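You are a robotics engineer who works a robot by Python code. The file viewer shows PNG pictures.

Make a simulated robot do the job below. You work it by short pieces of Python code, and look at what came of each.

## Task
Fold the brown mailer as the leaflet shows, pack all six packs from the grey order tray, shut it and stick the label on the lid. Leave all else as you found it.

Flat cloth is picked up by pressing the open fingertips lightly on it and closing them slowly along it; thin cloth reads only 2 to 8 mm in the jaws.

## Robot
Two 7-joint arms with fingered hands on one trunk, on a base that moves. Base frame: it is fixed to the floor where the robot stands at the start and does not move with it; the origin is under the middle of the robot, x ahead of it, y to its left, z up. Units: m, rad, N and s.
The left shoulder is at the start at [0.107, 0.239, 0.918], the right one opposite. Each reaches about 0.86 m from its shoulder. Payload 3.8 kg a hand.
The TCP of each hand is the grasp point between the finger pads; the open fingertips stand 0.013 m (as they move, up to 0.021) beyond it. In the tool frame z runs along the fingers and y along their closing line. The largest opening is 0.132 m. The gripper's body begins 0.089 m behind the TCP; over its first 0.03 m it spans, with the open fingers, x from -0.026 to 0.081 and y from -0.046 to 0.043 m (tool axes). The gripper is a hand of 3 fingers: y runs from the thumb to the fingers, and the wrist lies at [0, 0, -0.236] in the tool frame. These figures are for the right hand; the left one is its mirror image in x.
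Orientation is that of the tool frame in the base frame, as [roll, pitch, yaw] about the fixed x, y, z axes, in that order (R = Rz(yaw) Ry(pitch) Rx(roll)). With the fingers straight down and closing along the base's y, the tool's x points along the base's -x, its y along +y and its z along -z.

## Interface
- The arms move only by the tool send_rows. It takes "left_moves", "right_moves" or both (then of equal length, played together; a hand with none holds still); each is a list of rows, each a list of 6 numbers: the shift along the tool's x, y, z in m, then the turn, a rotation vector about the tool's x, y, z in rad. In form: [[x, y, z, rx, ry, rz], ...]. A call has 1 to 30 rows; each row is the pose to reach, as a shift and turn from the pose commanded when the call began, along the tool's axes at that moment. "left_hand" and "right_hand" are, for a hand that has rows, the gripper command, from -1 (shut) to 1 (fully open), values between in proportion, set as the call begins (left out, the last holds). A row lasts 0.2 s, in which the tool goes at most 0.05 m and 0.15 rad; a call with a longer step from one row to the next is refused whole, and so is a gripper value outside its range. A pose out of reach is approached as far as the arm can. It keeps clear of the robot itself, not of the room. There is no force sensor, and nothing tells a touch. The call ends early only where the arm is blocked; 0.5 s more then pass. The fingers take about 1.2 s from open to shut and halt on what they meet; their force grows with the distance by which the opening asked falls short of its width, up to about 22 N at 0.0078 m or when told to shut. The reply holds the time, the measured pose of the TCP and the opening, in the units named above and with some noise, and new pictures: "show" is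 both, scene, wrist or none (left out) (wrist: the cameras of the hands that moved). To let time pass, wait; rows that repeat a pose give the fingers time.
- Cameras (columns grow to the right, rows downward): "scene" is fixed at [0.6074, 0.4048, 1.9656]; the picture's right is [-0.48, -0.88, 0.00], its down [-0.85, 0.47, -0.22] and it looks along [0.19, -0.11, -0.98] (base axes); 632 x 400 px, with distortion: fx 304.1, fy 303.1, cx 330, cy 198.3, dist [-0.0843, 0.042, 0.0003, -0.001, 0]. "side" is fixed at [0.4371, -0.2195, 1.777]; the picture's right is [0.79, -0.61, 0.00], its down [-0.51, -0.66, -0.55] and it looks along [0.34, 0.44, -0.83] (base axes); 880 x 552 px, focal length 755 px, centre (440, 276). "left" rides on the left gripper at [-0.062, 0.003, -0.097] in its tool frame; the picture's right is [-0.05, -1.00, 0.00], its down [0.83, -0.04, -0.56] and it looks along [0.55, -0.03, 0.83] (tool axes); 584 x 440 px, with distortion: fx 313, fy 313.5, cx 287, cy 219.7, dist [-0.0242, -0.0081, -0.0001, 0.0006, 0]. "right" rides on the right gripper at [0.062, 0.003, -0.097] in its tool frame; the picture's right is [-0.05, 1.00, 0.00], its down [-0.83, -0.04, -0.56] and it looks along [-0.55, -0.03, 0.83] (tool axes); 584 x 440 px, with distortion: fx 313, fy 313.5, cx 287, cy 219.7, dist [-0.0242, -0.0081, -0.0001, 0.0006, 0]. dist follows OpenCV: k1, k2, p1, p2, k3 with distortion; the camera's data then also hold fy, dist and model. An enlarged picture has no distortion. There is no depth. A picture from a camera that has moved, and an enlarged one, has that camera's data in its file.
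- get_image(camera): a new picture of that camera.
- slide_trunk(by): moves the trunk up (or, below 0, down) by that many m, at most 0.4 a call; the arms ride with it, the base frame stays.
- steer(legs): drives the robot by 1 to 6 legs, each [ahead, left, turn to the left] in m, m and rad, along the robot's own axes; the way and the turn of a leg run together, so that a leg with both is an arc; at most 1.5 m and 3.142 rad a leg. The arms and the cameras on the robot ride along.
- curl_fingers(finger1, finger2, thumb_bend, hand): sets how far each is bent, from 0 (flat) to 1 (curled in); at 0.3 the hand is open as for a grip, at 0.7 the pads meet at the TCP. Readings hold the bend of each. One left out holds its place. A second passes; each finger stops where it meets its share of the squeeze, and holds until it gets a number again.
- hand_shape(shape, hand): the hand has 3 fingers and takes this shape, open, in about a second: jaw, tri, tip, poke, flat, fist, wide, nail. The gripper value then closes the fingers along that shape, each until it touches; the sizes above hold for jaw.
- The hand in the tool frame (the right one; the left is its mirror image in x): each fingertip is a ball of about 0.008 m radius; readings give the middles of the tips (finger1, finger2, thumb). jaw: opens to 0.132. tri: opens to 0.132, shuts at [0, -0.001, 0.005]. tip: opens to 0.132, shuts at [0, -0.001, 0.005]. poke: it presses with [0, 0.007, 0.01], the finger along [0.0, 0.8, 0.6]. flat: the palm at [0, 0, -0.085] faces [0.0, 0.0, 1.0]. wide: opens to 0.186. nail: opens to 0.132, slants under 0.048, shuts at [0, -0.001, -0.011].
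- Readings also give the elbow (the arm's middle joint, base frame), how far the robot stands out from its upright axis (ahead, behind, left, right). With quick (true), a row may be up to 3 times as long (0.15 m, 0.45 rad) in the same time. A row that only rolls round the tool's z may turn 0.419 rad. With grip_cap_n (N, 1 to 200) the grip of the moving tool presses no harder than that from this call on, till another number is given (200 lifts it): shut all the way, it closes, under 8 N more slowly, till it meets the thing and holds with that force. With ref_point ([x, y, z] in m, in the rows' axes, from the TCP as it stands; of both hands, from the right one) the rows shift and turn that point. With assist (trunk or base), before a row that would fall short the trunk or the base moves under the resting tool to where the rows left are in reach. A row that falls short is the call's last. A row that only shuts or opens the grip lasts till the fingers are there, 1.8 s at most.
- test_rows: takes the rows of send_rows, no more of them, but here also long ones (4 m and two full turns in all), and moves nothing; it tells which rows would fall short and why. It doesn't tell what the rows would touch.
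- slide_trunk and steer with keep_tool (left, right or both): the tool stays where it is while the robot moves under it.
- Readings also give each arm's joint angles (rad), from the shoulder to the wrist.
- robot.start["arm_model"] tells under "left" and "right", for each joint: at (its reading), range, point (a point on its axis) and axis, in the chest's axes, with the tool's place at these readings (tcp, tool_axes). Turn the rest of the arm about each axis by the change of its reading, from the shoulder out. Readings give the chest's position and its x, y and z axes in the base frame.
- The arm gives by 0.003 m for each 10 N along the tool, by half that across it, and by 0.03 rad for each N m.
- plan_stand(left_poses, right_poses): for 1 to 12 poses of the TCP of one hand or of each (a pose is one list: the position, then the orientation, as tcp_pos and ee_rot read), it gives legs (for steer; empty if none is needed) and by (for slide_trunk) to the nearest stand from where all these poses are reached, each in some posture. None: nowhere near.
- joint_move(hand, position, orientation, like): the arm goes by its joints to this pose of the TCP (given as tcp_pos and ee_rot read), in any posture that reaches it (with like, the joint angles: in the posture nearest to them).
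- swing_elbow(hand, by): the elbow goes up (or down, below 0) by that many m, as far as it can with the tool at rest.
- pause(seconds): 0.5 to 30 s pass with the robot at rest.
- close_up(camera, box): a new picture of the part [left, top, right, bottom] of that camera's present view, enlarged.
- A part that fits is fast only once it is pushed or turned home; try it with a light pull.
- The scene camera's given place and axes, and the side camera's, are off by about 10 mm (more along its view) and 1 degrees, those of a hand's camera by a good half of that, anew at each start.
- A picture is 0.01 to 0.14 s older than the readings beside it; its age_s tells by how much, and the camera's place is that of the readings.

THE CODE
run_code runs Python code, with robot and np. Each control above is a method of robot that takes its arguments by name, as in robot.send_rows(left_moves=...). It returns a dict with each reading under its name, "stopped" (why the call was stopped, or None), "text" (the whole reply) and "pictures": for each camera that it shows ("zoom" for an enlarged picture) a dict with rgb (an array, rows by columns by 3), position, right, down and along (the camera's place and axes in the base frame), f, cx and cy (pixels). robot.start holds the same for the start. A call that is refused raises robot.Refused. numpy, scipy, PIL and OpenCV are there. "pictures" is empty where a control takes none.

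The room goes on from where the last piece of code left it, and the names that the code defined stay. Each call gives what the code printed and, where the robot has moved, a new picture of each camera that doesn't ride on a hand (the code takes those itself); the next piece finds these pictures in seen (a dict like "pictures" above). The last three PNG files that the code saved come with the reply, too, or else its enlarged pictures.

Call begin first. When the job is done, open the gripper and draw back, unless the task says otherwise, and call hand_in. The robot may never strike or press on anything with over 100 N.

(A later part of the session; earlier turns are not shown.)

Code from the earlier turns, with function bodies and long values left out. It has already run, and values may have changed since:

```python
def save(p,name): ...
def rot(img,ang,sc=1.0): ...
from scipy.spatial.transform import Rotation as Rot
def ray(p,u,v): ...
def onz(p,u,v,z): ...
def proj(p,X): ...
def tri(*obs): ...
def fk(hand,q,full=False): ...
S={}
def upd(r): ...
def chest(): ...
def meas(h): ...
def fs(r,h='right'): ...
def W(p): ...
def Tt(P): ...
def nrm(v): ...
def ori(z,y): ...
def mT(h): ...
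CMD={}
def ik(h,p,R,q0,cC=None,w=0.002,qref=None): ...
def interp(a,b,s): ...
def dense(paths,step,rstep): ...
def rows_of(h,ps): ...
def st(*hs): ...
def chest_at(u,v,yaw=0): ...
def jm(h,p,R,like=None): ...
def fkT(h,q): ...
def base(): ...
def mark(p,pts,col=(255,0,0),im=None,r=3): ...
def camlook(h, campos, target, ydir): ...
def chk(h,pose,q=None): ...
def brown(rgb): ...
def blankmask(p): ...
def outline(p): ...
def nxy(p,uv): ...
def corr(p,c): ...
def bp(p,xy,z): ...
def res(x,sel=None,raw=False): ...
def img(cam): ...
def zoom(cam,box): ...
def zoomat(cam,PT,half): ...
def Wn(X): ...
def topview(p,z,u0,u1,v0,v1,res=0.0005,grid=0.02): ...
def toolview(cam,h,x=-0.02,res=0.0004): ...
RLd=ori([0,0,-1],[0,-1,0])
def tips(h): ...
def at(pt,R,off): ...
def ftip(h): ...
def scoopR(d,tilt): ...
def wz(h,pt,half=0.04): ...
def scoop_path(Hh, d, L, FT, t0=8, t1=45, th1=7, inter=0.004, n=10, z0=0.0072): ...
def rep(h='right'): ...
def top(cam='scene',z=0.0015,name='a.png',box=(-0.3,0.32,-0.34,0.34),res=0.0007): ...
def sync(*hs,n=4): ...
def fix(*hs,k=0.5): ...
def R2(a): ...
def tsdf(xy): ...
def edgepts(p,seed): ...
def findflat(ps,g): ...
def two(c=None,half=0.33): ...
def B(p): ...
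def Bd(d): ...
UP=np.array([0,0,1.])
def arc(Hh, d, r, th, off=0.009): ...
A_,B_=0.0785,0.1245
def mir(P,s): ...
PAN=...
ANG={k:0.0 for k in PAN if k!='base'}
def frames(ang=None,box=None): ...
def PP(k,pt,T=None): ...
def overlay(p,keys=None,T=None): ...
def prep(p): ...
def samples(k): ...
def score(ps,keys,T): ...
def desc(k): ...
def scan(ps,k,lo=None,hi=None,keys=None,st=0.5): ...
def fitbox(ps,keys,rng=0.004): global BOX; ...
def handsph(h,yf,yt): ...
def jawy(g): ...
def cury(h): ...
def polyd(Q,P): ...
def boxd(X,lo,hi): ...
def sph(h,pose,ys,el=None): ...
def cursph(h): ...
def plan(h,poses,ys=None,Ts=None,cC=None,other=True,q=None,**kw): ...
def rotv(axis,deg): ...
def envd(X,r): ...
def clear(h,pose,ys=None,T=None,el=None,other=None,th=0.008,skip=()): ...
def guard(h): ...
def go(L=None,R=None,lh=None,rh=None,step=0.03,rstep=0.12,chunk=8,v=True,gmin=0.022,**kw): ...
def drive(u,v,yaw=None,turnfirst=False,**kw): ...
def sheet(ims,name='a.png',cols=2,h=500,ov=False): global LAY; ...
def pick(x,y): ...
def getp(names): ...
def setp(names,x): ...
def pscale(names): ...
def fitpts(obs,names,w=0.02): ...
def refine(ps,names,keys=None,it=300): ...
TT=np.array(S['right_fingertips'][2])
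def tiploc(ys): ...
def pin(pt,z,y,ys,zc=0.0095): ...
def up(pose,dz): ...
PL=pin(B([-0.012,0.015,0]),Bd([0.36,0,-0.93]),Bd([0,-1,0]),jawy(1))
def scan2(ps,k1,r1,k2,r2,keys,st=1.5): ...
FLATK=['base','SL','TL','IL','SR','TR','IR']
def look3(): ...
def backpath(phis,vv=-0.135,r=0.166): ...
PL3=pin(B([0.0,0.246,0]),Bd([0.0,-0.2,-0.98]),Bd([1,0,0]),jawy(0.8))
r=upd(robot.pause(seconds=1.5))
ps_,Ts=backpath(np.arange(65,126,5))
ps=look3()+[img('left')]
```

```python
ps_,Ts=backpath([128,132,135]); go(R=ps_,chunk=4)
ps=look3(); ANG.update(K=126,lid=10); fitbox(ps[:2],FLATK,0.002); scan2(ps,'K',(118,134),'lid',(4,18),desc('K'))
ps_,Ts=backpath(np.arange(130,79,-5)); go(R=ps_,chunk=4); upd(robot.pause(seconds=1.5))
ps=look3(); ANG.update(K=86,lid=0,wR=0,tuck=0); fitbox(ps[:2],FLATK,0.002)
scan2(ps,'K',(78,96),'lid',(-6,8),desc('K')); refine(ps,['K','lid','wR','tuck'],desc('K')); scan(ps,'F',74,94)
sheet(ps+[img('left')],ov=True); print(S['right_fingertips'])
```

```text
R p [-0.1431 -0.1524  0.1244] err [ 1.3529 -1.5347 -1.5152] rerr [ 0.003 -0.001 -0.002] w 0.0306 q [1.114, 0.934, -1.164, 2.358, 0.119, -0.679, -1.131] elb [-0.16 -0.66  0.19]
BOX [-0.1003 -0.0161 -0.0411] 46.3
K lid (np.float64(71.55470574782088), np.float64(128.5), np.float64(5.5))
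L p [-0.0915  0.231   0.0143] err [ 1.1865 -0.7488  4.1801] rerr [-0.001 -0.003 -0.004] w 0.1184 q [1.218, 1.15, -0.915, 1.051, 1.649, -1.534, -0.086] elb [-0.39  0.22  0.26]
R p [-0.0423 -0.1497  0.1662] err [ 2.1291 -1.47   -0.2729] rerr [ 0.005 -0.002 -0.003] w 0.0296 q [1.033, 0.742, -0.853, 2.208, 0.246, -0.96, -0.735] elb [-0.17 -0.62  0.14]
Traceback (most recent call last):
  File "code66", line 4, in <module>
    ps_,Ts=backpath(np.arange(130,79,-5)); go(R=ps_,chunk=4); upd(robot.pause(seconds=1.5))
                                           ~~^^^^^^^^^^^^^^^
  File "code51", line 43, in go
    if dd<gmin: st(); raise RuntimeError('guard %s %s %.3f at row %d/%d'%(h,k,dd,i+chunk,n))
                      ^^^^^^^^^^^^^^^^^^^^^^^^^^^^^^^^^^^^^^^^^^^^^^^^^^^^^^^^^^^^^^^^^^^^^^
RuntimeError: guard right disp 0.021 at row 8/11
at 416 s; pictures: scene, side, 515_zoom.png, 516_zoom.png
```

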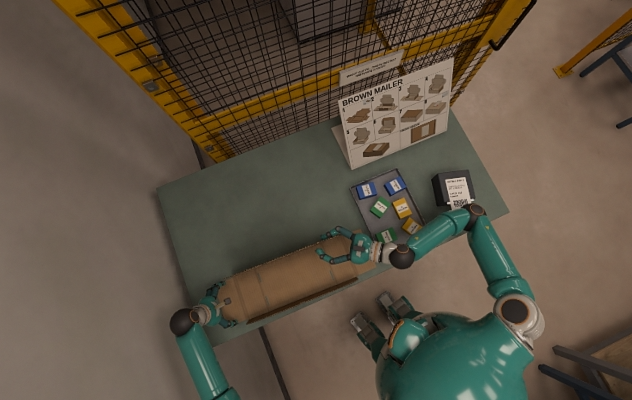

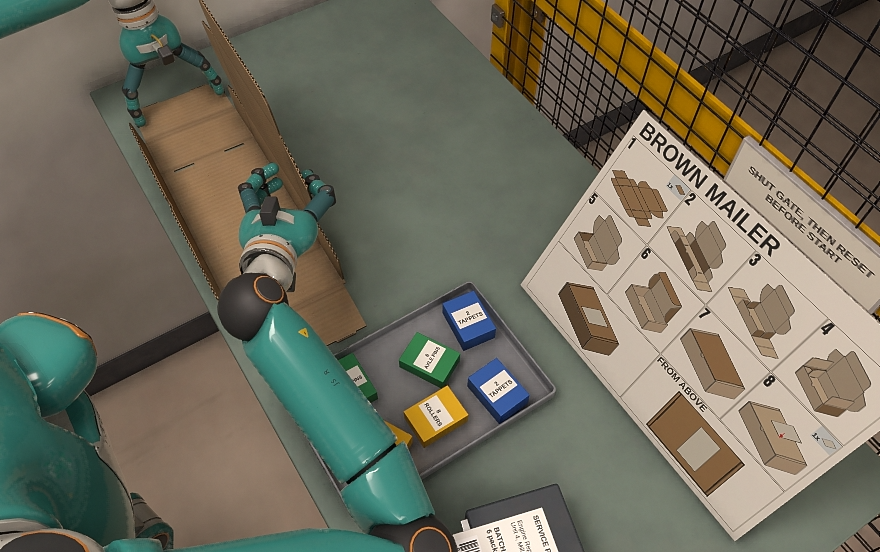

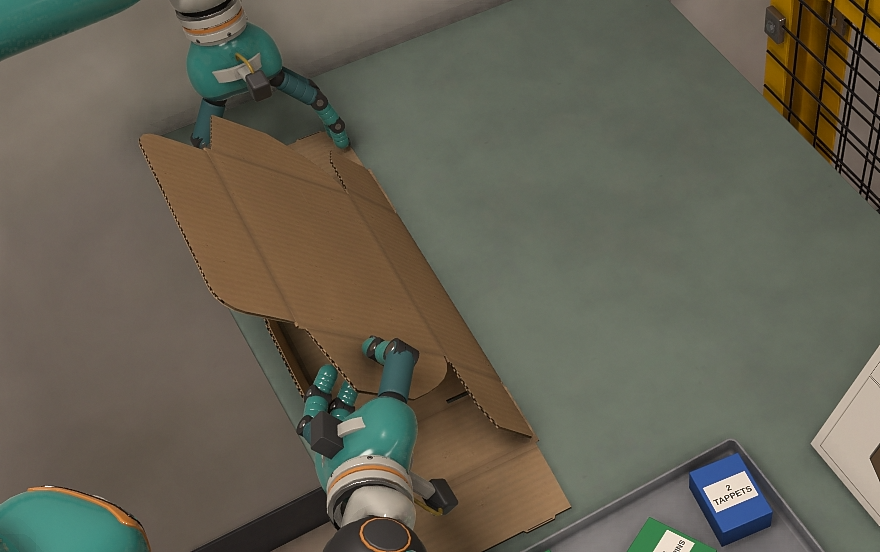

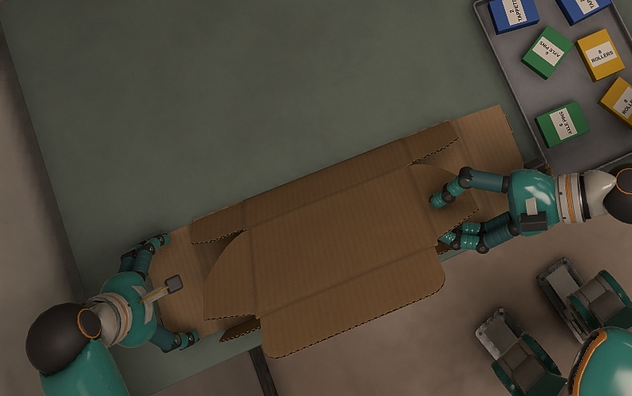

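```python
upd(robot.swing_elbow(hand='right',by=0.07)); st('right')
ps=look3(); fitbox(ps[:2],FLATK,0.003)
r=upd(robot.curl_fingers(finger1=0.45,finger2=0.45,hand='right'))
ps_,Ts=backpath([90,85,80]); go(R=ps_,chunk=4); upd(robot.pause(seconds=1.5))
ps=look3(); ANG.update(K=86,lid=0,wR=0,tuck=0); fitbox(ps[:2],FLATK,0.002)
scan2(ps,'K',(78,96),'lid',(-6,8),desc('K')); refine(ps,['K','lid','wR','tuck'],desc('K')); scan(ps,'F',74,94)
sheet(ps+[img('left')],ov=True); print(S['right_fingertips'])
```

```text
R p [-0.0426 -0.1498  0.1663] err [ 1.8302 -1.496  -0.1729] rerr [ 0.004 -0.006 -0.003] w 0.0296 q [1.236, 0.869, -1.087, 2.22, 0.159, -0.918, -0.442] elb [-0.14 -0.63  0.21]
BOX [-0.1004 -0.019  -0.0444] 57.6
R p [ 0.0011 -0.1521  0.1649] err [ 2.103   0.188  -0.7981] rerr [ 0.002  0.001 -0.005] w 0.0482 q [1.225, 0.86, -0.998, 2.093, 0.333, -0.857, -0.321] elb [-0.14 -0.63  0.2 ]
BOX [-0.1003 -0.0189 -0.0432] 51.9
K lid (np.float64(53.217223667244795), np.float64(84.0), np.float64(0.0))
{'K': 85.3882, 'lid': -1.8619, 'wR': -0.1031, 'tuck': 0.0778} 62.8
F 83.0 q 34.7/23.9; [[0.0122, 0.0488, 0.005], [-0.0124, 0.0483, 0.0064], [0.0, -0.0125, 0.002]]
at 420 s; pictures: scene, side, a.png
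```

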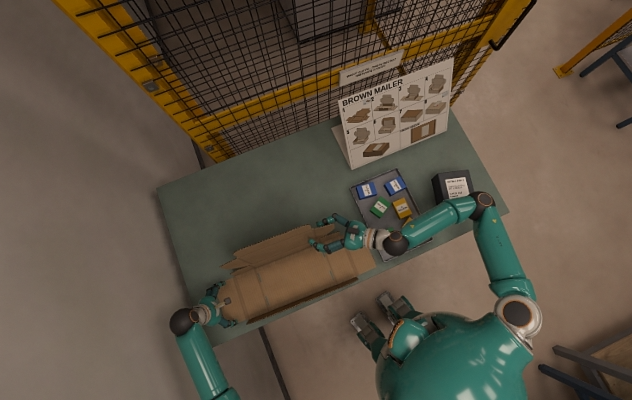

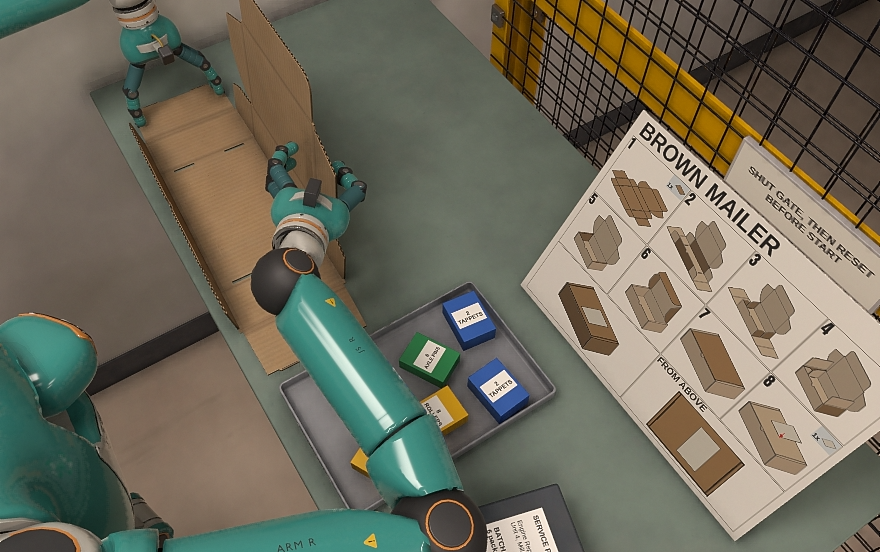

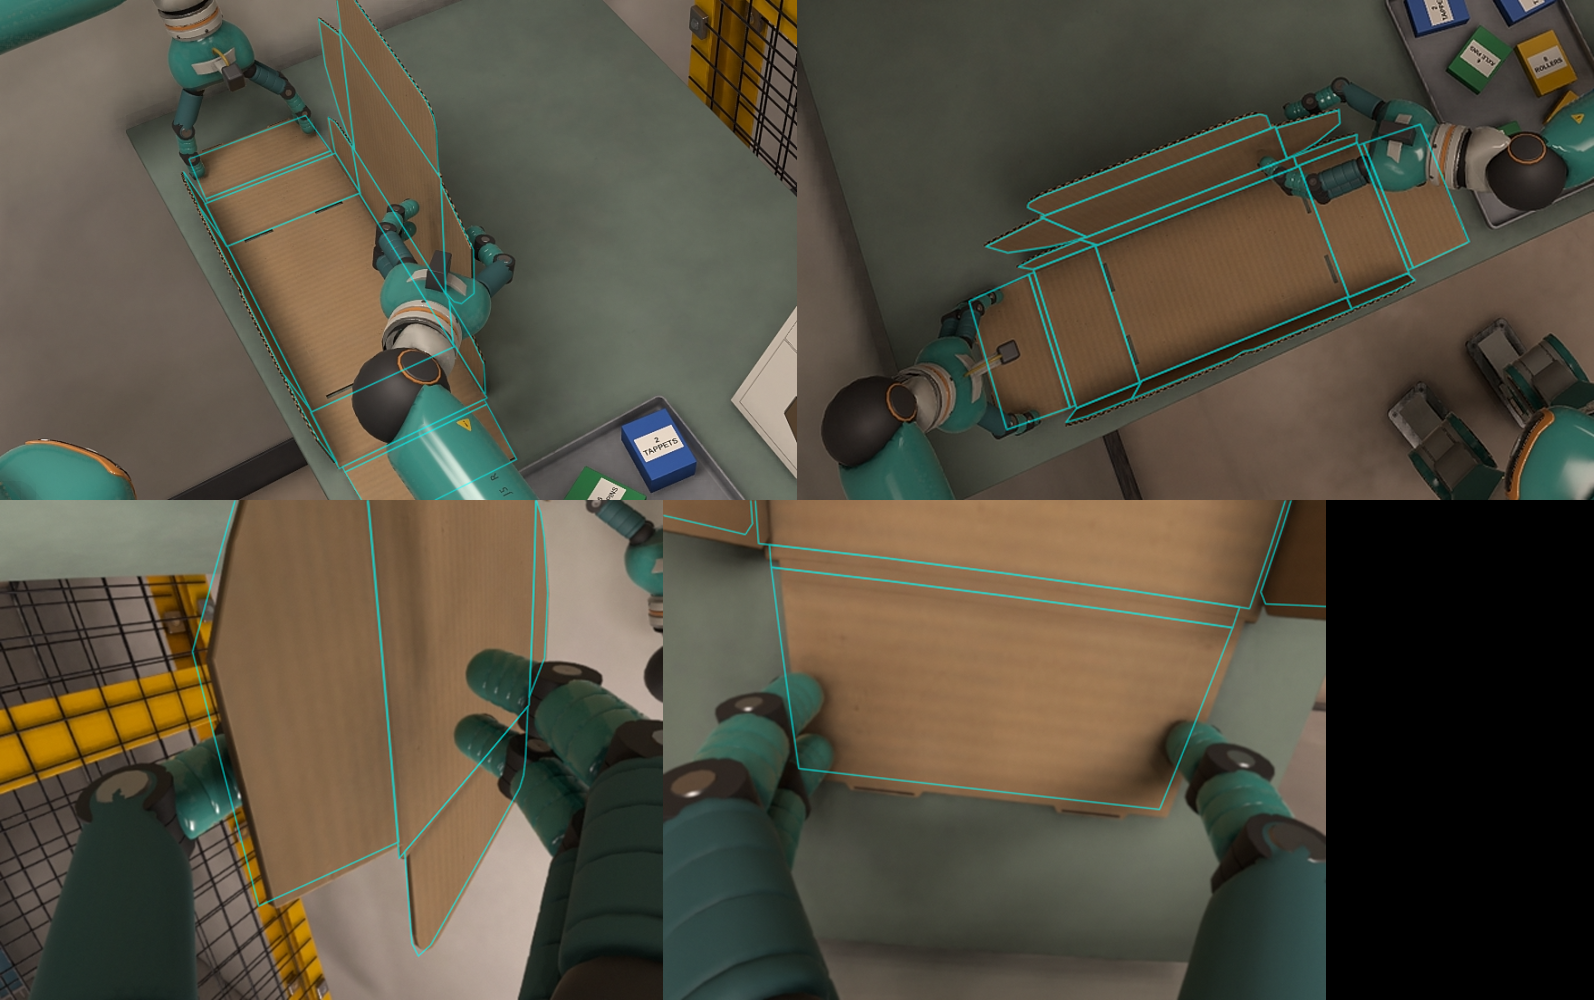

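```python
go(R=[up(CMD['right'],[0,-0.08,0.01]),(np.array([-0.06,-0.30,0.2]),ori([0.3,0.6,-0.74],[0,1,0]))],step=0.02)
upd(robot.hand_shape(shape='jaw',hand='right')); upd(robot.pause(seconds=1)); go(R=[CMD['right']]*2,rh=-0.93,grip_cap_n=10); r=upd(robot.pause(seconds=1)); fs(r)
go(L=up(PL3,0.12),step=0.02); fix('left')
go(L=(np.array([-0.12,0.03,0.15]),RLd),lh=1.0,chunk=5)
drive(-0.58,-0.28,0.15)
ps=two(B([0.02,0,0.08]),0.27); fitbox(ps,FLATK,0.002); ANG.update(wR=0,tuck=0); refine(ps,['K','lid','F']); sheet(ps,ov=True)
SH=(0.0105,-0.0112)
def touch(h,k,T,pt,R,ys=SH,side=-1,gap=0.0,parts=None):
    # pose with TCP near panel point pt, shifted along panel normal until the hand just touches
    n=T[k][:3,2]*side; P0=PP(k,pt,T)-R[:,2]*0.005; nm,C,r=handsph(h,*ys)
    if parts: m=np.array([x[0] in parts for x in nm]); C=C[m]; r=r[m]
    s=0.12
    for i in range(60):
        X=P0+n*s+C@R.T; dmin=(polyd((X-T[k][:3,3])@T[k][:3,:3],PAN[k][3])-r-0.001).min()-gap
        if dmin<0.0002: break
        s-=dmin
    return P0+n*s,R
def foldpath(h,k,angs,pt,Rf,**kw):
    Ts=[frames({**ANG,k:a}) for a in angs]
    return [touch(h,k,T,pt,Rf(a) if callable(Rf) else Rf,**kw) for a,T in zip(angs,Ts)],Ts
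PB=pin(B([0.012,0.03,0]),Bd([0.05,0,-1]),Bd([0,-1,0]),jawy(1))
plan('left',[up(PB,0.1),PB,PB],jawy(1),Ts=[frames(),frames(),frames({**ANG,'F':132})],th=0.02,skip=('table','base'),other=False)
oL=sph('left',PB,jawy(1))
RF=ori(Bd([0.45,0.35,-0.82]),Bd([0.2,1,0]))
pF,Ts=foldpath('right','F',[75,100,120,132],(-0.135,-0.095),RF); plan('right',pF,SH,Ts=Ts,other=oL,th=0.015)
RE=ori(Bd([0.15,0.68,-0.72]),Bd([0,1,0]))
pE,Ts=foldpath('right','eFR',[-10,30,60,90,110,130],(-0.118,-0.176),RE); plan('right',pE,SH,Ts=Ts,other=oL,th=0.015)
RE2=ori(Bd([0.0,0.7,-0.7]),Bd([0,1,0]))
pE,Ts=foldpath('right','eKR',[-10,30,60,90,110,130],(0.116,-0.18),RE2); plan('right',pE,SH,Ts=Ts,other=oL,th=0.015)
```

```text
R p [-0.0598 -0.3008  0.2   ] err [ 0.2133 -0.8327  0.    ] rerr [ 0.002  0.002 -0.004] w 0.0482 q [1.4, 1.34, -0.855, 2.231, 1.494, -1.033, -0.162] elb [-0.19 -0.73  0.32]
R p [-0.0597 -0.3006  0.2   ] err [ 0.2956 -0.6247  0.    ] rerr [ 0.003 -0.001 -0.002] w 0.0065 q [1.4, 1.34, -0.855, 2.231, 1.492, -1.033, -0.164] elb [-0.18 -0.73  0.32]
None jaw [0.69, 0.69, 0.69] [[0.0117, 0.0102, 0.0047], [-0.012, 0.0099, 0.0057], [-0.0004, -0.0118, 0.0042]] 0.0047
L p [-0.0936  0.2338  0.1342] err [-0.8586  1.9838 -0.9199] rerr [-0.002  0.006  0.002] w 0.1197 q [1.428, 1.216, -0.899, 1.031, 1.688, -1.763, -0.047] elb [-0.39  0.22  0.31]
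L p [-0.1188  0.0277  0.15  ] err [ 1.2452 -2.3139  0.    ] rerr [ 0.005 -0.002 -0.003] w 0.1318 q [1.541, 1.131, -0.976, 1.74, 1.662, -1.778, -0.85] elb [-0.36  0.2   0.32]
stopped None base [-0.585 -0.282  0.145] [0.528, 0.28, 0.517, 0.562]
L p [-0.1413  0.0125  0.1503] err [0. 0. 0.] rerr [-0.  0. -0.] w 0.1318 q [1.539, 1.131, -0.976, 1.738, 1.663, -1.778, -0.848] elb [-0.36  0.2   0.32]
R p [-0.1123 -0.3185  0.2016] err [0. 0. 0.] rerr [-0.  0.  0.] w 0.0047 q [1.403, 1.342, -0.852, 2.232, 1.494, -1.037, -0.162] elb [-0.28 -0.74  0.33]
BOX [-0.1026 -0.0155 -0.0434] 51.7
{'K': 83.1018, 'lid': 0.483, 'F': 85.4164} 129.2
0 [-0.089  0.014  0.114] q [ 1.5  1.  -1.   1.6  1.6 -1.7 -0.9]  el [-0.34  0.19  0.3 ] {}
1 [-0.089  0.014  0.014] q [ 1.4  1.  -1.1  1.6  1.4 -1.5 -0.9]  el [-0.35  0.19  0.26] {'ttip>SL': 12, 'tD>SL': 19}
2 [-0.089  0.014  0.014] q [ 1.4  1.  -1.1  1.6  1.4 -1.5 -0.9]  el [-0.35  0.19  0.26] {'fM>F': 18, 'ttip>SL': 12, 'tD>SL': 19}
0 [-0.223 -0.107  0.054] q [ 1.5  0.4 -1.3  2.1  0.8 -1.6  0.7]  el [-0.2  -0.45  0.23] {'ftip>F': 0, 'fM>F': 11, 'fD>F': 1, 'ttip>F': 14}
1 [-0.196 -0.108  0.064] q [ 1.6  0.4 -1.3  2.   0.8 -1.6  0.6]  el [-0.19 -0.46  0.24] {'ftip>F': 0, 'ttip>F': 9, 'fD>F': 5, 'tD>F': 14}
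2 [-0.172 -0.109  0.061] q [ 1.6  0.4 -1.2  2.   0.8 -1.5  0.5]  el [-0.19 -0.47  0.24] {'ftip>F': 0, 'ttip>F': 4, 'fD>F': 8, 'tD>F': 10, 'ttip>eFR': 12, 'tD>eFR': 11}
3 [-0.158 -0.11   0.055] q [ 1.5  0.4 -1.3  1.9  0.8 -1.5  0.5]  el [-0.19 -0.48  0.24] {'ftip>F': 0, 'ttip>F': 0, 'fD>F': 9, 'tD>F': 7, 'ttip>eFR': 10, 'tD>eFR': 9}
0 [-0.22  -0.186  0.042] q [ 1.1  0.8 -1.   2.3  0.9 -1.   0.2]  el [-0.24 -0.64  0.17] {'fD>eFR': 1, 'ttip>eFR': 7, 'ftip>eFR': 0, 'tM>eFR': 10, 'tD>eFR': 5, 'fM>eFR': 6}
1 [-0.186 -0.196  0.045] q [ 1.1  0.9 -1.   2.2  1.  -1.   0.1]  el [-0.24 -0.65  0.19] {'ftip>eFR': 0, 'fM>eFR': 6, 'fD>eFR': 0}
2 [-0.157 -0.185  0.047] q [ 1.2  0.9 -1.   2.1  1.1 -0.9  0. ]  el [-0.23 -0.64  0.19] {'ftip>eFR': 0, 'fM>eFR': 7, 'fD>eFR': 0}
3 [-0.137 -0.159  0.048] q [ 1.2  0.8 -1.   2.   1.1 -0.9 -0. ]  el [-0.22 -0.61  0.19] {'ftip>eFR': 2, 'fM>eFR': 3, 'fD>eFR': 0}
4 [-0.132 -0.144  0.049] q [ 1.3  0.7 -1.   1.9  1.1 -0.9 -0. ]  el [-0.22 -0.6   0.19] {'ftip>eFR': 3, 'fM>eFR': 3, 'fD>eFR': 0}
5 [-0.131 -0.126  0.049] q [ 1.3  0.7 -1.1  1.9  1.1 -1.  -0. ]  el [-0.21 -0.58  0.19] {'ftip>eFR': 3, 'fM>eFR': 3, 'fD>eFR': 0}
0 [ 0.006 -0.199  0.038] q [ 1.3  0.7 -0.9  1.3  1.7 -1.  -0.8]  el [-0.21 -0.58  0.2 ] {'fD>eKR': 1, 'ttip>eKR': 14, 'ftip>eKR': 4, 'tD>eKR': 12, 'fM>eKR': 0}
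1 [-0.033 -0.208  0.042] q [ 1.2  0.8 -0.9  1.5  1.7 -1.  -0.6]  el [-0.22 -0.61  0.19] {'ftip>eKR': 3, 'fM>eKR': 4, 'fD>eKR': 0}
2 [-0.065 -0.192  0.046] q [ 1.2  0.8 -0.9  1.6  1.6 -0.9 -0.5]  el [-0.22 -0.62  0.19] {'ftip>eKR': 1, 'fM>eKR': 7, 'fD>eKR': 0}
3 [-0.083 -0.16   0.049] q [ 1.3  0.7 -1.   1.7  1.5 -0.9 -0.4]  el [-0.21 -0.6   0.19] {'ftip>eKR': 1, 'fM>eKR': 5, 'fD>eKR': 0}
4 [-0.086 -0.141  0.049] q [ 1.3  0.7 -1.   1.6  1.5 -0.9 -0.3]  el [-0.21 -0.58  0.19] {'ftip>eKR': 0, 'fM>eKR': 5, 'fD>eKR': 0}
5 [-0.082 -0.122  0.049] q [ 1.3  0.6 -1.   1.6  1.5 -0.9 -0.3]  el [-0.21 -0.56  0.19] {'ftip>eKR': 0, 'fM>eKR': 6, 'fD>eKR': 0, 'dummy>wR': 12}
at 439 s; pictures: scene, side, a.png
```

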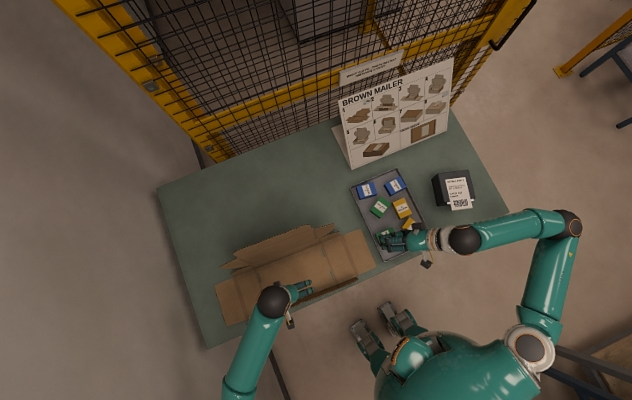

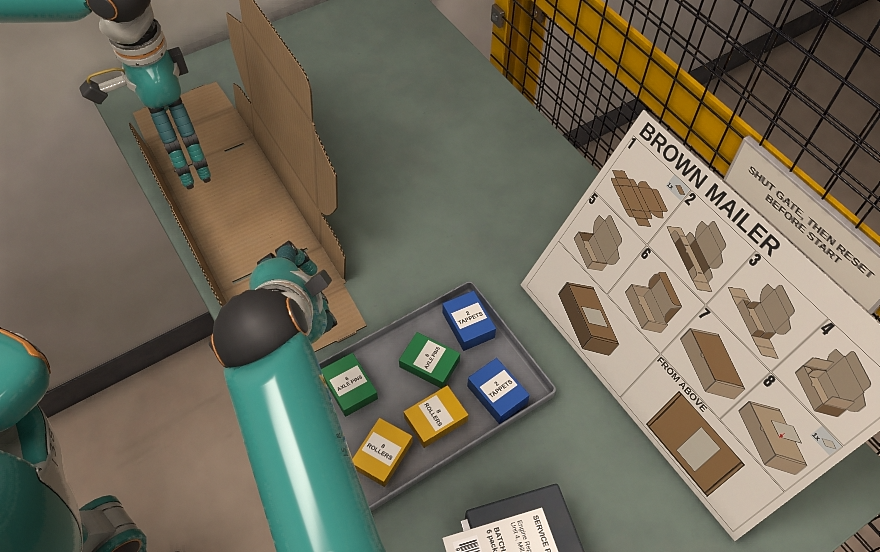

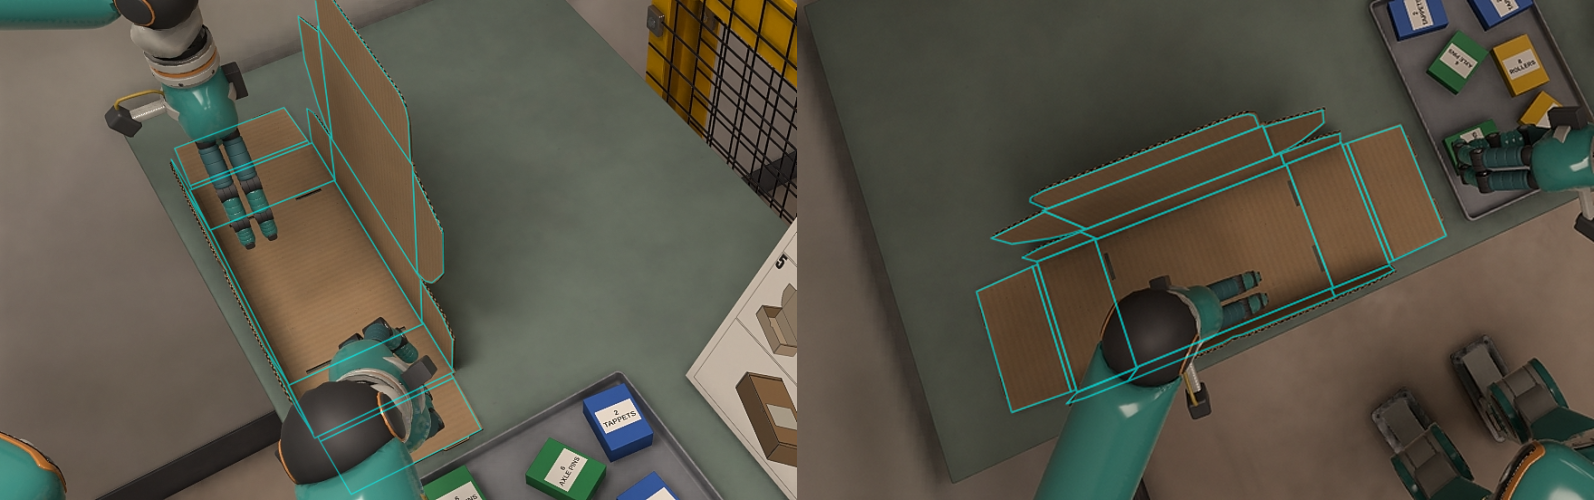

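```python
go(L=up(PB,0.1)); fix('left'); go(L=up(PB,0.02),v=False); fix('left'); go(L=up(PB,-0.0045),step=0.006)
RF=ori(Bd([0.45,0.35,-0.82]),Bd([0.2,1,0]))
pF,Ts=foldpath('right','F',[70,80,90,100,110,120,126,131],(-0.133,-0.09),RF)
go(R=[up(pF[0],0.09)]); fix('right'); go(R=pF[0]); fix('right')
go(R=pF[1:],step=0.008); print(S['right_fingertips'])
ps=two(B([-0.03,0,0.03]),0.22); fitbox(ps,FLATK,0.002); scan(ps,'F',115,140)
go(R=pF[-2::-2],step=0.015,v=False); upd(robot.pause(seconds=1))
ps=two(B([-0.03,0,0.03]),0.22)+[img('right')]; scan(ps,'F',78,98); sheet(ps,ov=True)
```

```text
L p [-0.0882  0.0158  0.1122] err [ 1.0677  1.8291 -2.0991] rerr [ 0.002 -0.001 -0.004] w 0.1318 q [1.506, 1.033, -1.011, 1.564, 1.546, -1.686, -0.916] elb [-0.34  0.18  0.3 ]
L p [-0.089   0.014   0.0134] err [0.3188 0.0574 3.6009] rerr [ 0.001 -0.001 -0.001] w 0.1318 q [1.36, 0.984, -1.086, 1.562, 1.426, -1.515, -0.911] elb [-0.34  0.19  0.25]
R p [-0.2267 -0.1013  0.138 ] err [ 0.431   0.6375 -0.5794] rerr [ 0.001 -0.003 -0.003] w 0.0047 q [1.785, 0.393, -1.203, 2.061, 1.023, -1.614, 0.726] elb [-0.19 -0.44  0.31]
R p [-0.2275 -0.1043  0.0492] err [-0.4128 -2.3471  0.6206] rerr [ 0.002 -0.003 -0.001] w 0.0047 q [1.639, 0.358, -1.37, 2.058, 0.805, -1.536, 0.77] elb [-0.19 -0.44  0.26]
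R p [-0.1615 -0.1031  0.0534] err [-1.138   1.6967 -0.504 ] rerr [ 0.002 -0.005 -0.003] w 0.0047 q [1.642, 0.442, -1.351, 1.915, 0.85, -1.393, 0.599] elb [-0.19 -0.47  0.27]
[[0.0117, 0.0102, 0.0047], [-0.012, 0.0099, 0.0057], [-0.0004, -0.0118, 0.0042]]
BOX [-0.0951 -0.016   0.0108] 49.8
F 123.0 q 19.7/7.3; F 89.5 q 22.6/11.5;
at 453 s; pictures: scene, side, a.png
```

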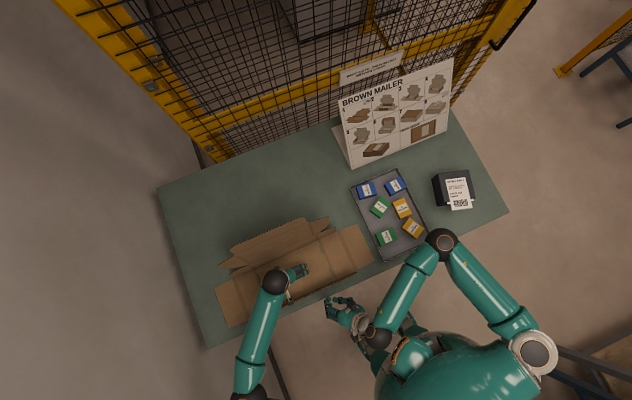

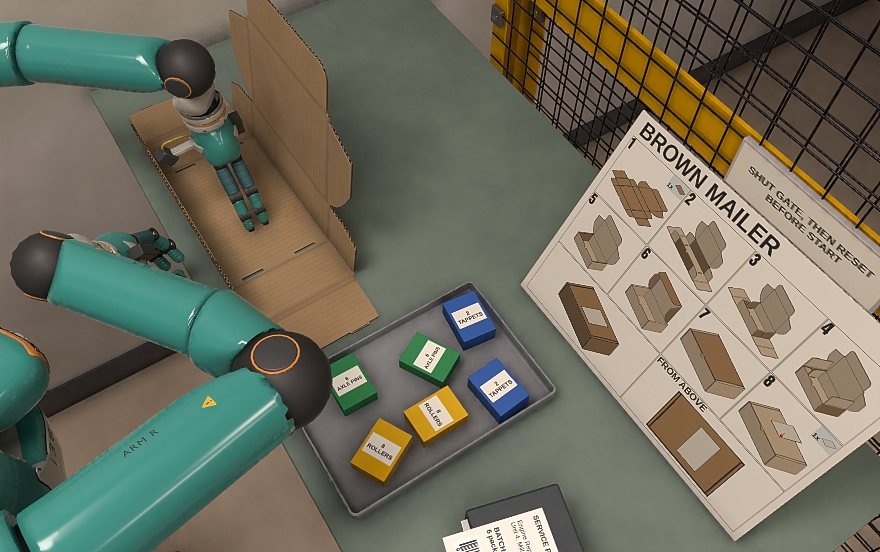

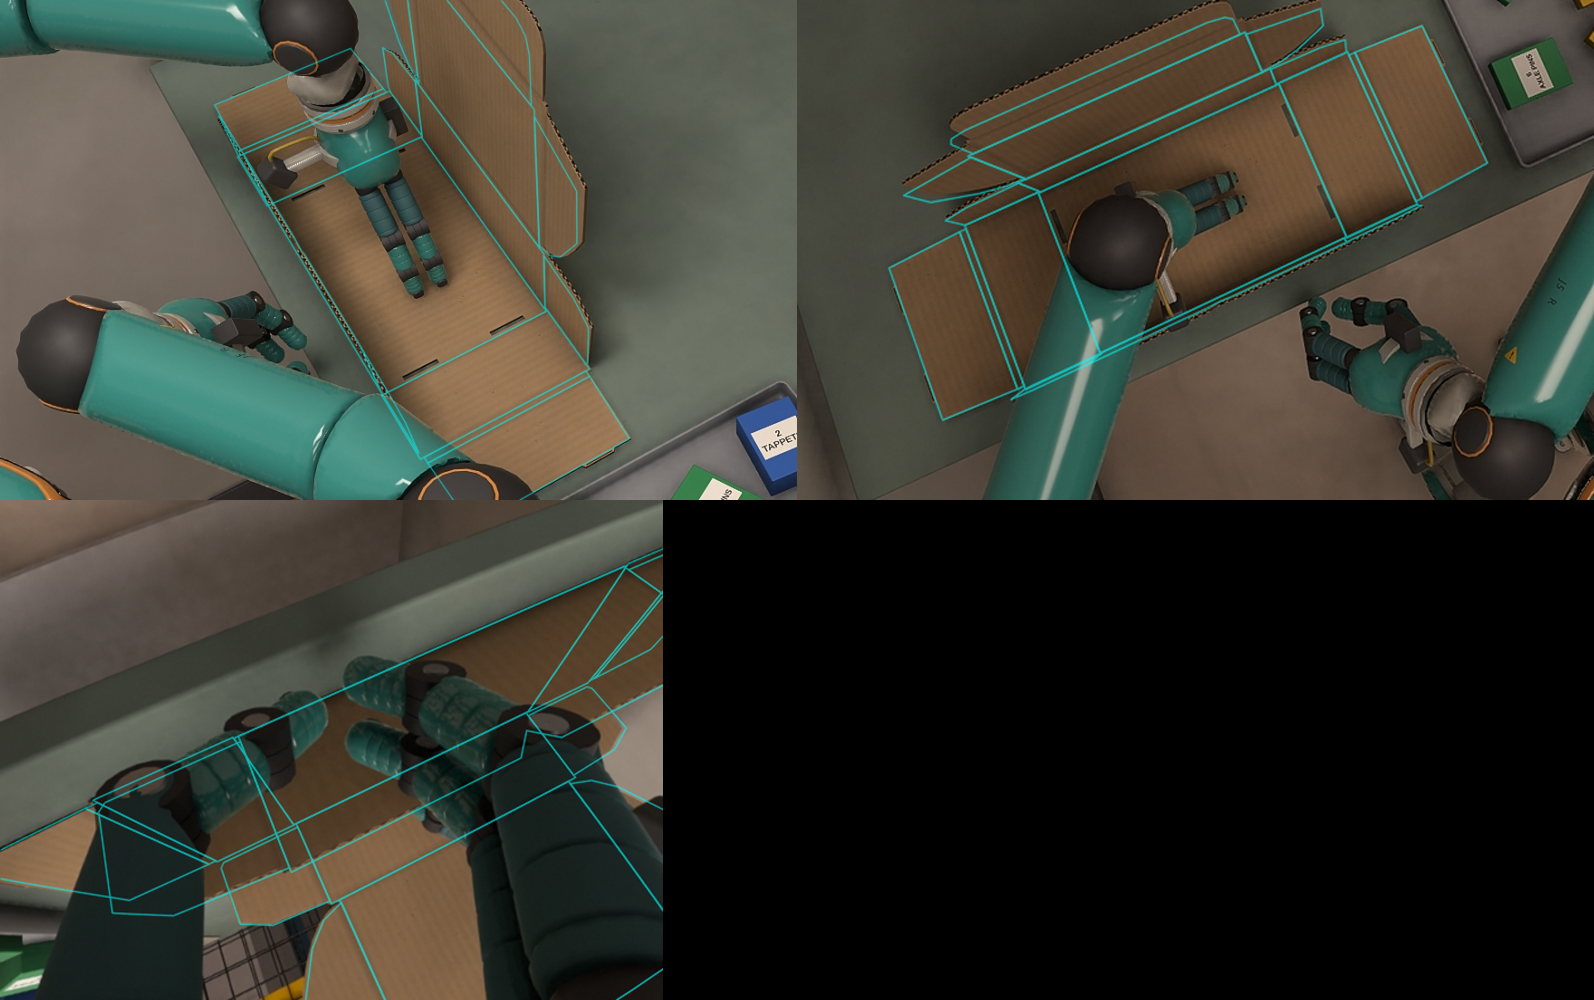

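```python
ps=two(B([0.02,0,0.08]),0.27); fitbox(ps,FLATK,0.002); scan(ps,'K',74,90,keys=['K','eKL','eKR']); scan(ps,'lid',-10,6); ANG['F']=87
RE=ori(Bd([0.15,0.68,-0.72]),Bd([0,1,0]))
pE,Ts=foldpath('right','eFR',[-20]+list(range(0,131,10)),(-0.118,-0.176),RE)
plan('right',[up(pE[0],[-0.01,0,0.02]),pE[0]],th=0.012)
go(R=[up(pE[0],[-0.01,0,0.02]),pE[0]]); fix('right')
go(R=pE[1:],step=0.012)
ps=two(B([-0.03,-0.1,0.03]),0.14)+[img('right')]; fitbox(two(B([0,0,0.03]),0.25),FLATK,0.002); scan(ps,'eFR',100,145); a=[overlay(p) for p in ps]
go(R=[pE[11],pE[9],up(pE[7],[0,-0.01,0.0]),up(pE[7],[0,-0.03,0.06])],step=0.015,v=False); upd(robot.pause(seconds=1))
ps=two(B([-0.03,-0.1,0.03]),0.14)+[img('right')]; scan(ps,'eFR',60,110); sheet(a+[overlay(p) for p in ps],cols=3,h=400)
```

```text
BOX [-0.095  -0.0155  0.0103] 55.2
K 80.0 q 18.1/9.2; lid 1.5 q 28.4/10.6; 0 [-0.219 -0.187  0.062] q [ 1.4  1.  -1.3  2.3  1.  -0.8  0.3]  el [-0.22 -0.64  0.26] {}
1 [-0.209 -0.187  0.042] q [ 1.4  0.9 -1.3  2.2  0.9 -0.8  0.3]  el [-0.22 -0.64  0.25] {}
R p [-0.2075 -0.1866  0.0414] err [ 1.134   0.5289 -0.8535] rerr [-0.003 -0.004 -0.003] w 0.0051 q [1.361, 0.93, -1.304, 2.244, 0.944, -0.798, 0.253] elb [-0.22 -0.64  0.24]
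R p [-0.1174 -0.1277  0.0465] err [-1.1848 -0.2873 -0.6247] rerr [0.    0.002 0.002] w 0.0041 q [1.508, 0.773, -1.346, 1.833, 1.26, -0.682, -0.051] elb [-0.19 -0.59  0.26]
BOX [-0.09   -0.0121  0.0547] 52.9
eFR 140.0 q 3.8/1.7; eFR 85.5 q 7.0/2.9;
at 463 s; pictures: scene, side, a.png
```

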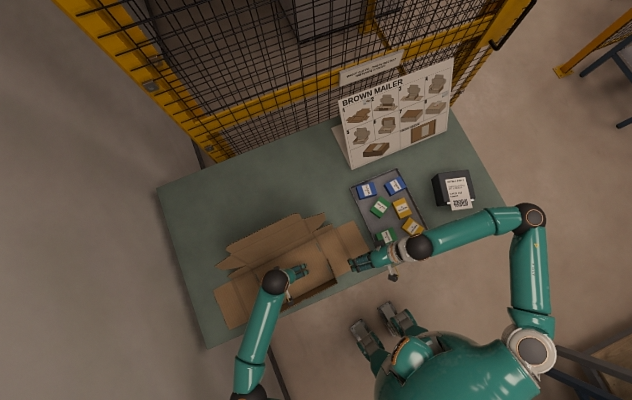

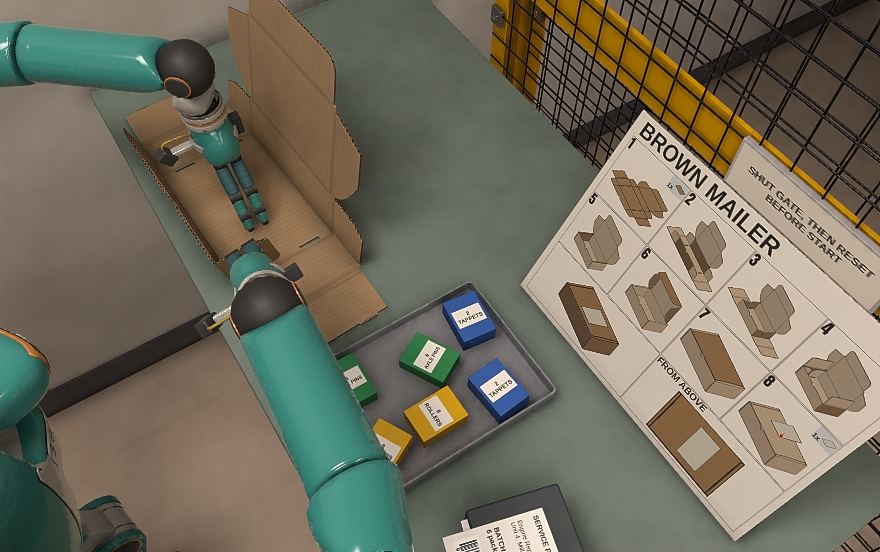

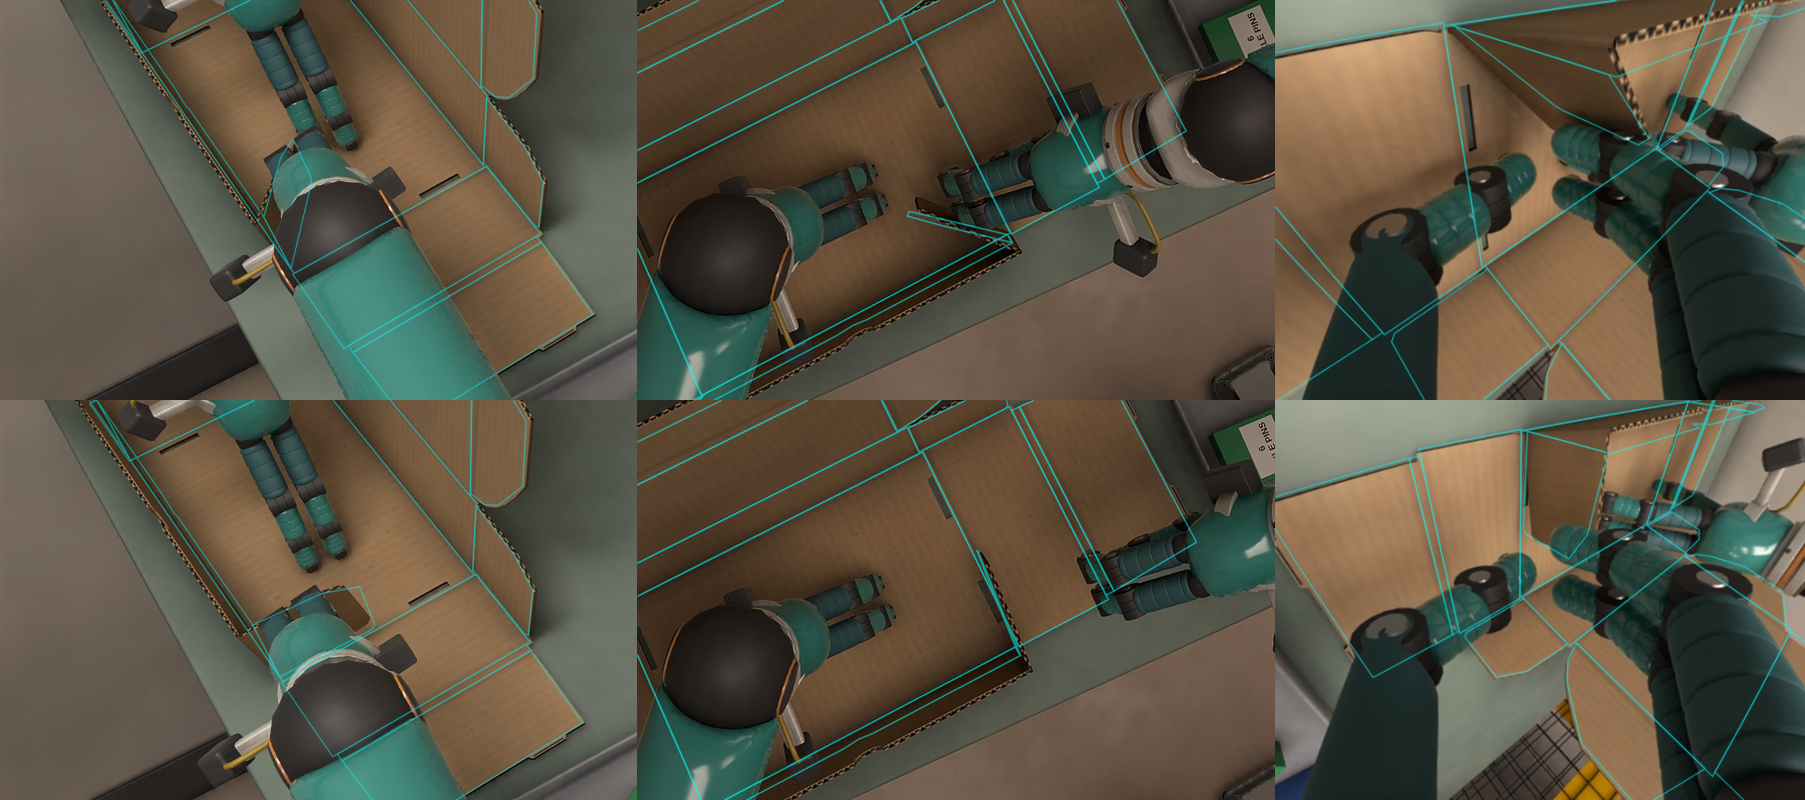

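```python
def meas_walls():
    ps=two(B([0.02,0,0.08]),0.27); scan(ps,'F',68,92,keys=['F','eFL']); scan(ps,'K',70,90,keys=['K','eKL','eKR']); scan(ps,'lid',-8,6); print(); return ps
ps=meas_walls(); upd(robot.pause(seconds=15)); ps2=meas_walls()
d_=[np.abs(a['rgb'].astype(int)-b['rgb']).clip(0,60).astype(np.uint8)*4 for a,b in zip(ps,ps2)]
sheet([overlay(p) for p in ps2]+d_)
```

```text
F 79.5 q 19.5/9.4; K 79.5 q 18.2/8.3; lid 0.0 q 30.3/11.0; 
F 79.5 q 19.4/9.4; K 78.5 q 18.3/8.4; lid 1.5 q 27.9/10.3;
at 478 s; pictures: scene, side, a.png
```

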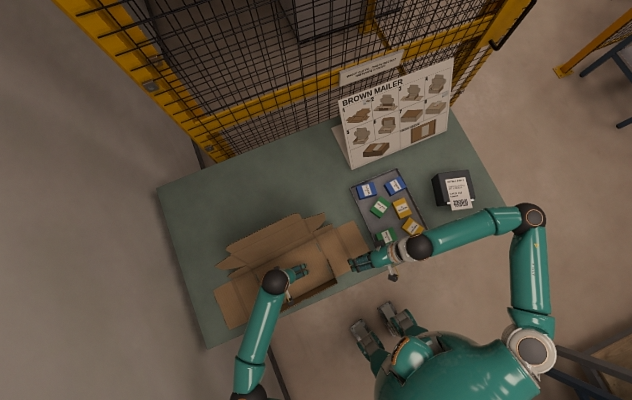

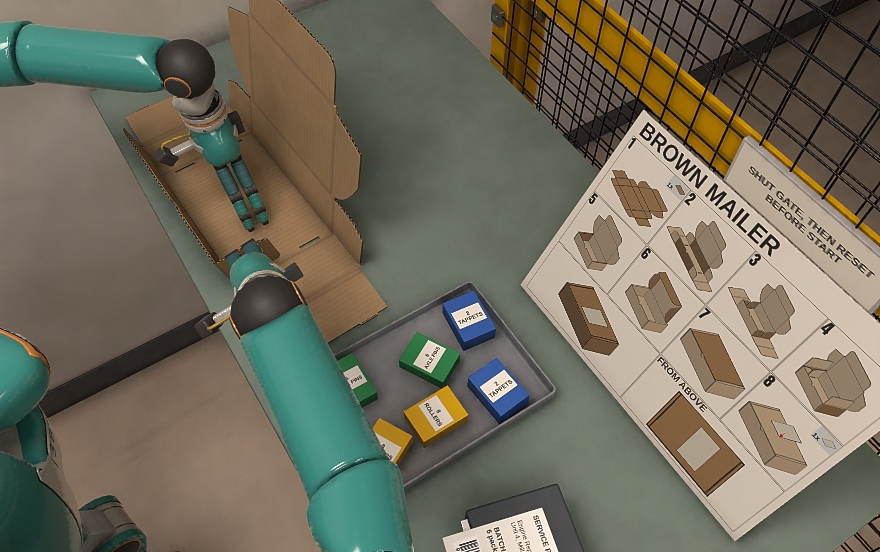

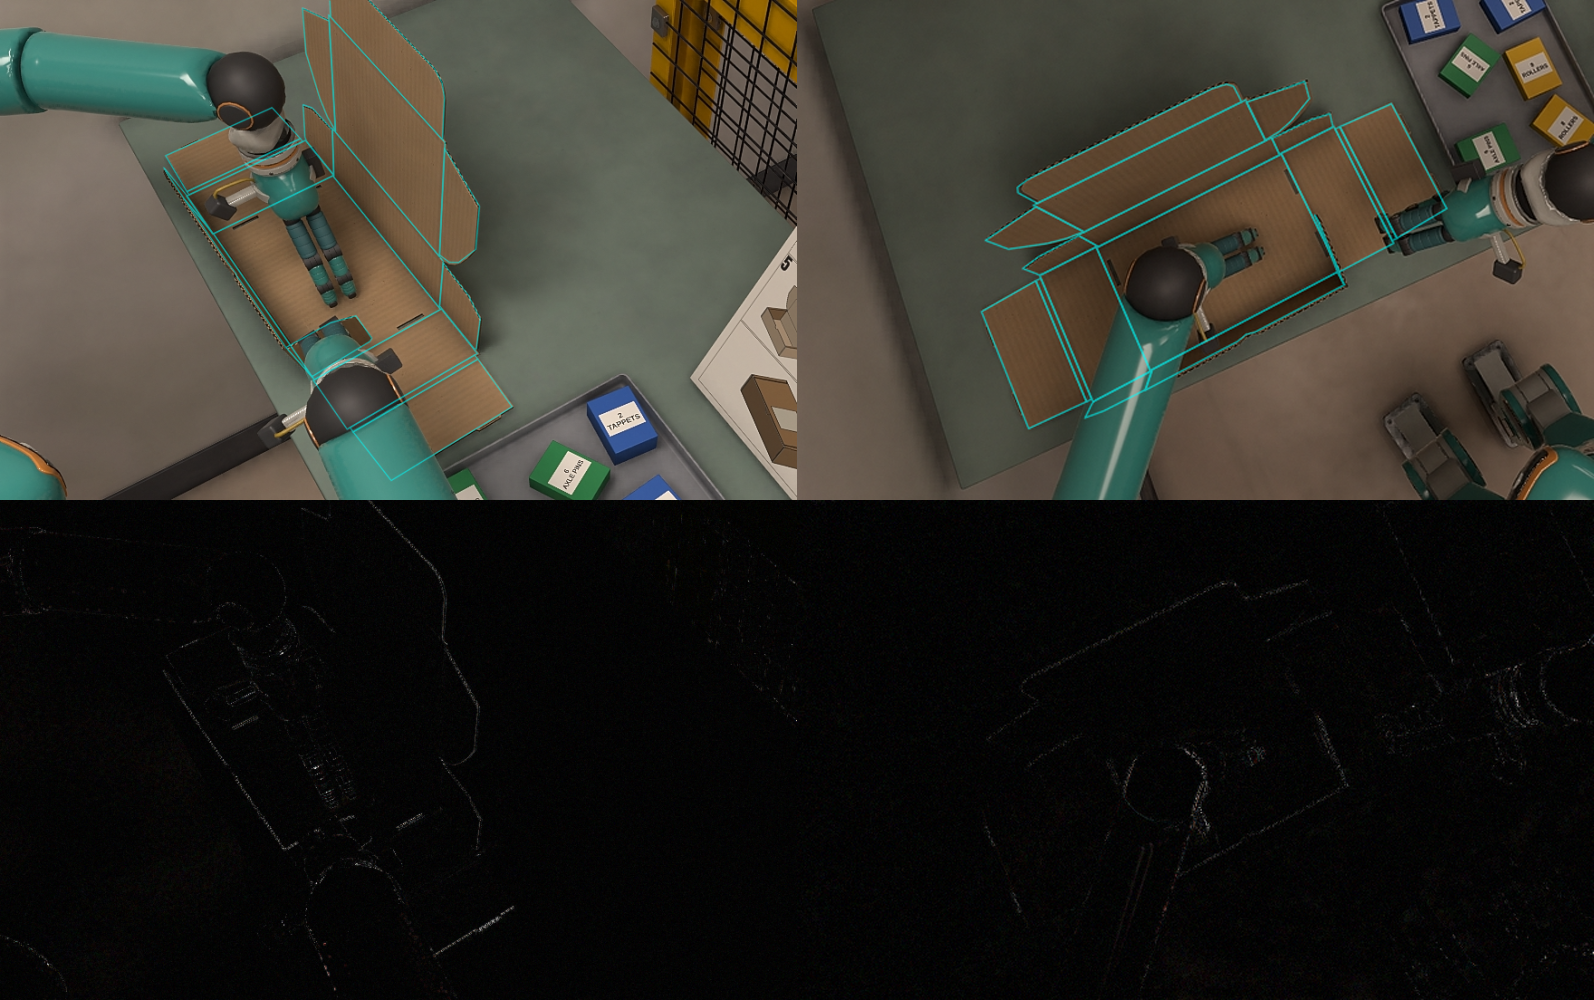

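```python
ANG.update(F=79.5,K=79.5,lid=0,eFR=87)
RE2=ori(Bd([0.05,0.7,-0.7]),Bd([0,1,0]))
pE,Ts=foldpath('right','eKR',[-18]+list(range(0,131,10)),(0.114,-0.18),RE2)
pre=[(B([0.0,-0.25,0.1]),RE2),up(pE[0],[0,-0.05,0.03]),pE[0]]
plan('right',[x for x in dense({'right':pre},0.04,0.3)['right']],th=0.012)
plan('right',pE[1::3],Ts=Ts[1::3],th=0.012,skip=('eKR',))
```

```text
0 [-0.107 -0.239  0.103] q [ 1.5  1.1 -1.2  2.   1.7 -0.7 -0.4]  el [-0.23 -0.68  0.3 ] {}
1 [-0.076 -0.262  0.1  ] q [ 1.4  1.1 -1.1  1.8  1.9 -0.8 -0.7]  el [-0.24 -0.68  0.28] {}
2 [-0.045 -0.253  0.09 ] q [ 1.4  1.  -1.1  1.6  2.  -0.9 -0.8]  el [-0.22 -0.66  0.27] {}
3 [-0.014 -0.244  0.081] q [ 1.4  0.9 -1.1  1.5  2.  -0.9 -0.9]  el [-0.21 -0.64  0.26] {}
4 [ 0.017 -0.236  0.071] q [ 1.4  0.8 -1.1  1.3  2.  -1.  -1. ]  el [-0.2  -0.61  0.25] {}
5 [ 0.048 -0.227  0.061] q [ 1.5  0.7 -1.1  1.   2.  -1.  -1.1]  el [-0.19 -0.57  0.24] {}
6 [ 0.048 -0.202  0.046] q [ 1.5  0.6 -1.1  1.   2.  -1.  -1.1]  el [-0.19 -0.55  0.24] {}
7 [ 0.048 -0.177  0.031] q [ 1.5  0.6 -1.1  0.9  2.  -1.  -1.1]  el [-0.19 -0.52  0.23] {}
0 [ 0.035 -0.189  0.034] q [ 1.4  0.6 -1.   1.   1.9 -1.  -1. ]  el [-0.2  -0.55  0.22] {}
1 [ 0.002 -0.198  0.04 ] q [ 1.4  0.7 -1.   1.3  1.9 -1.  -0.9]  el [-0.2  -0.59  0.22] {}
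2 [-0.032 -0.186  0.046] q [ 1.4  0.8 -1.1  1.4  1.8 -0.9 -0.8]  el [-0.21 -0.6   0.22] {}
3 [-0.054 -0.154  0.05 ] q [ 1.4  0.7 -1.1  1.5  1.7 -0.9 -0.6]  el [-0.2  -0.58  0.22] {}
4 [-0.059 -0.125  0.05 ] q [ 1.4  0.7 -1.1  1.5  1.7 -0.8 -0.6]  el [-0.2  -0.56  0.22] {}
at 478 s; pictures: none, as the robot has not moved
```

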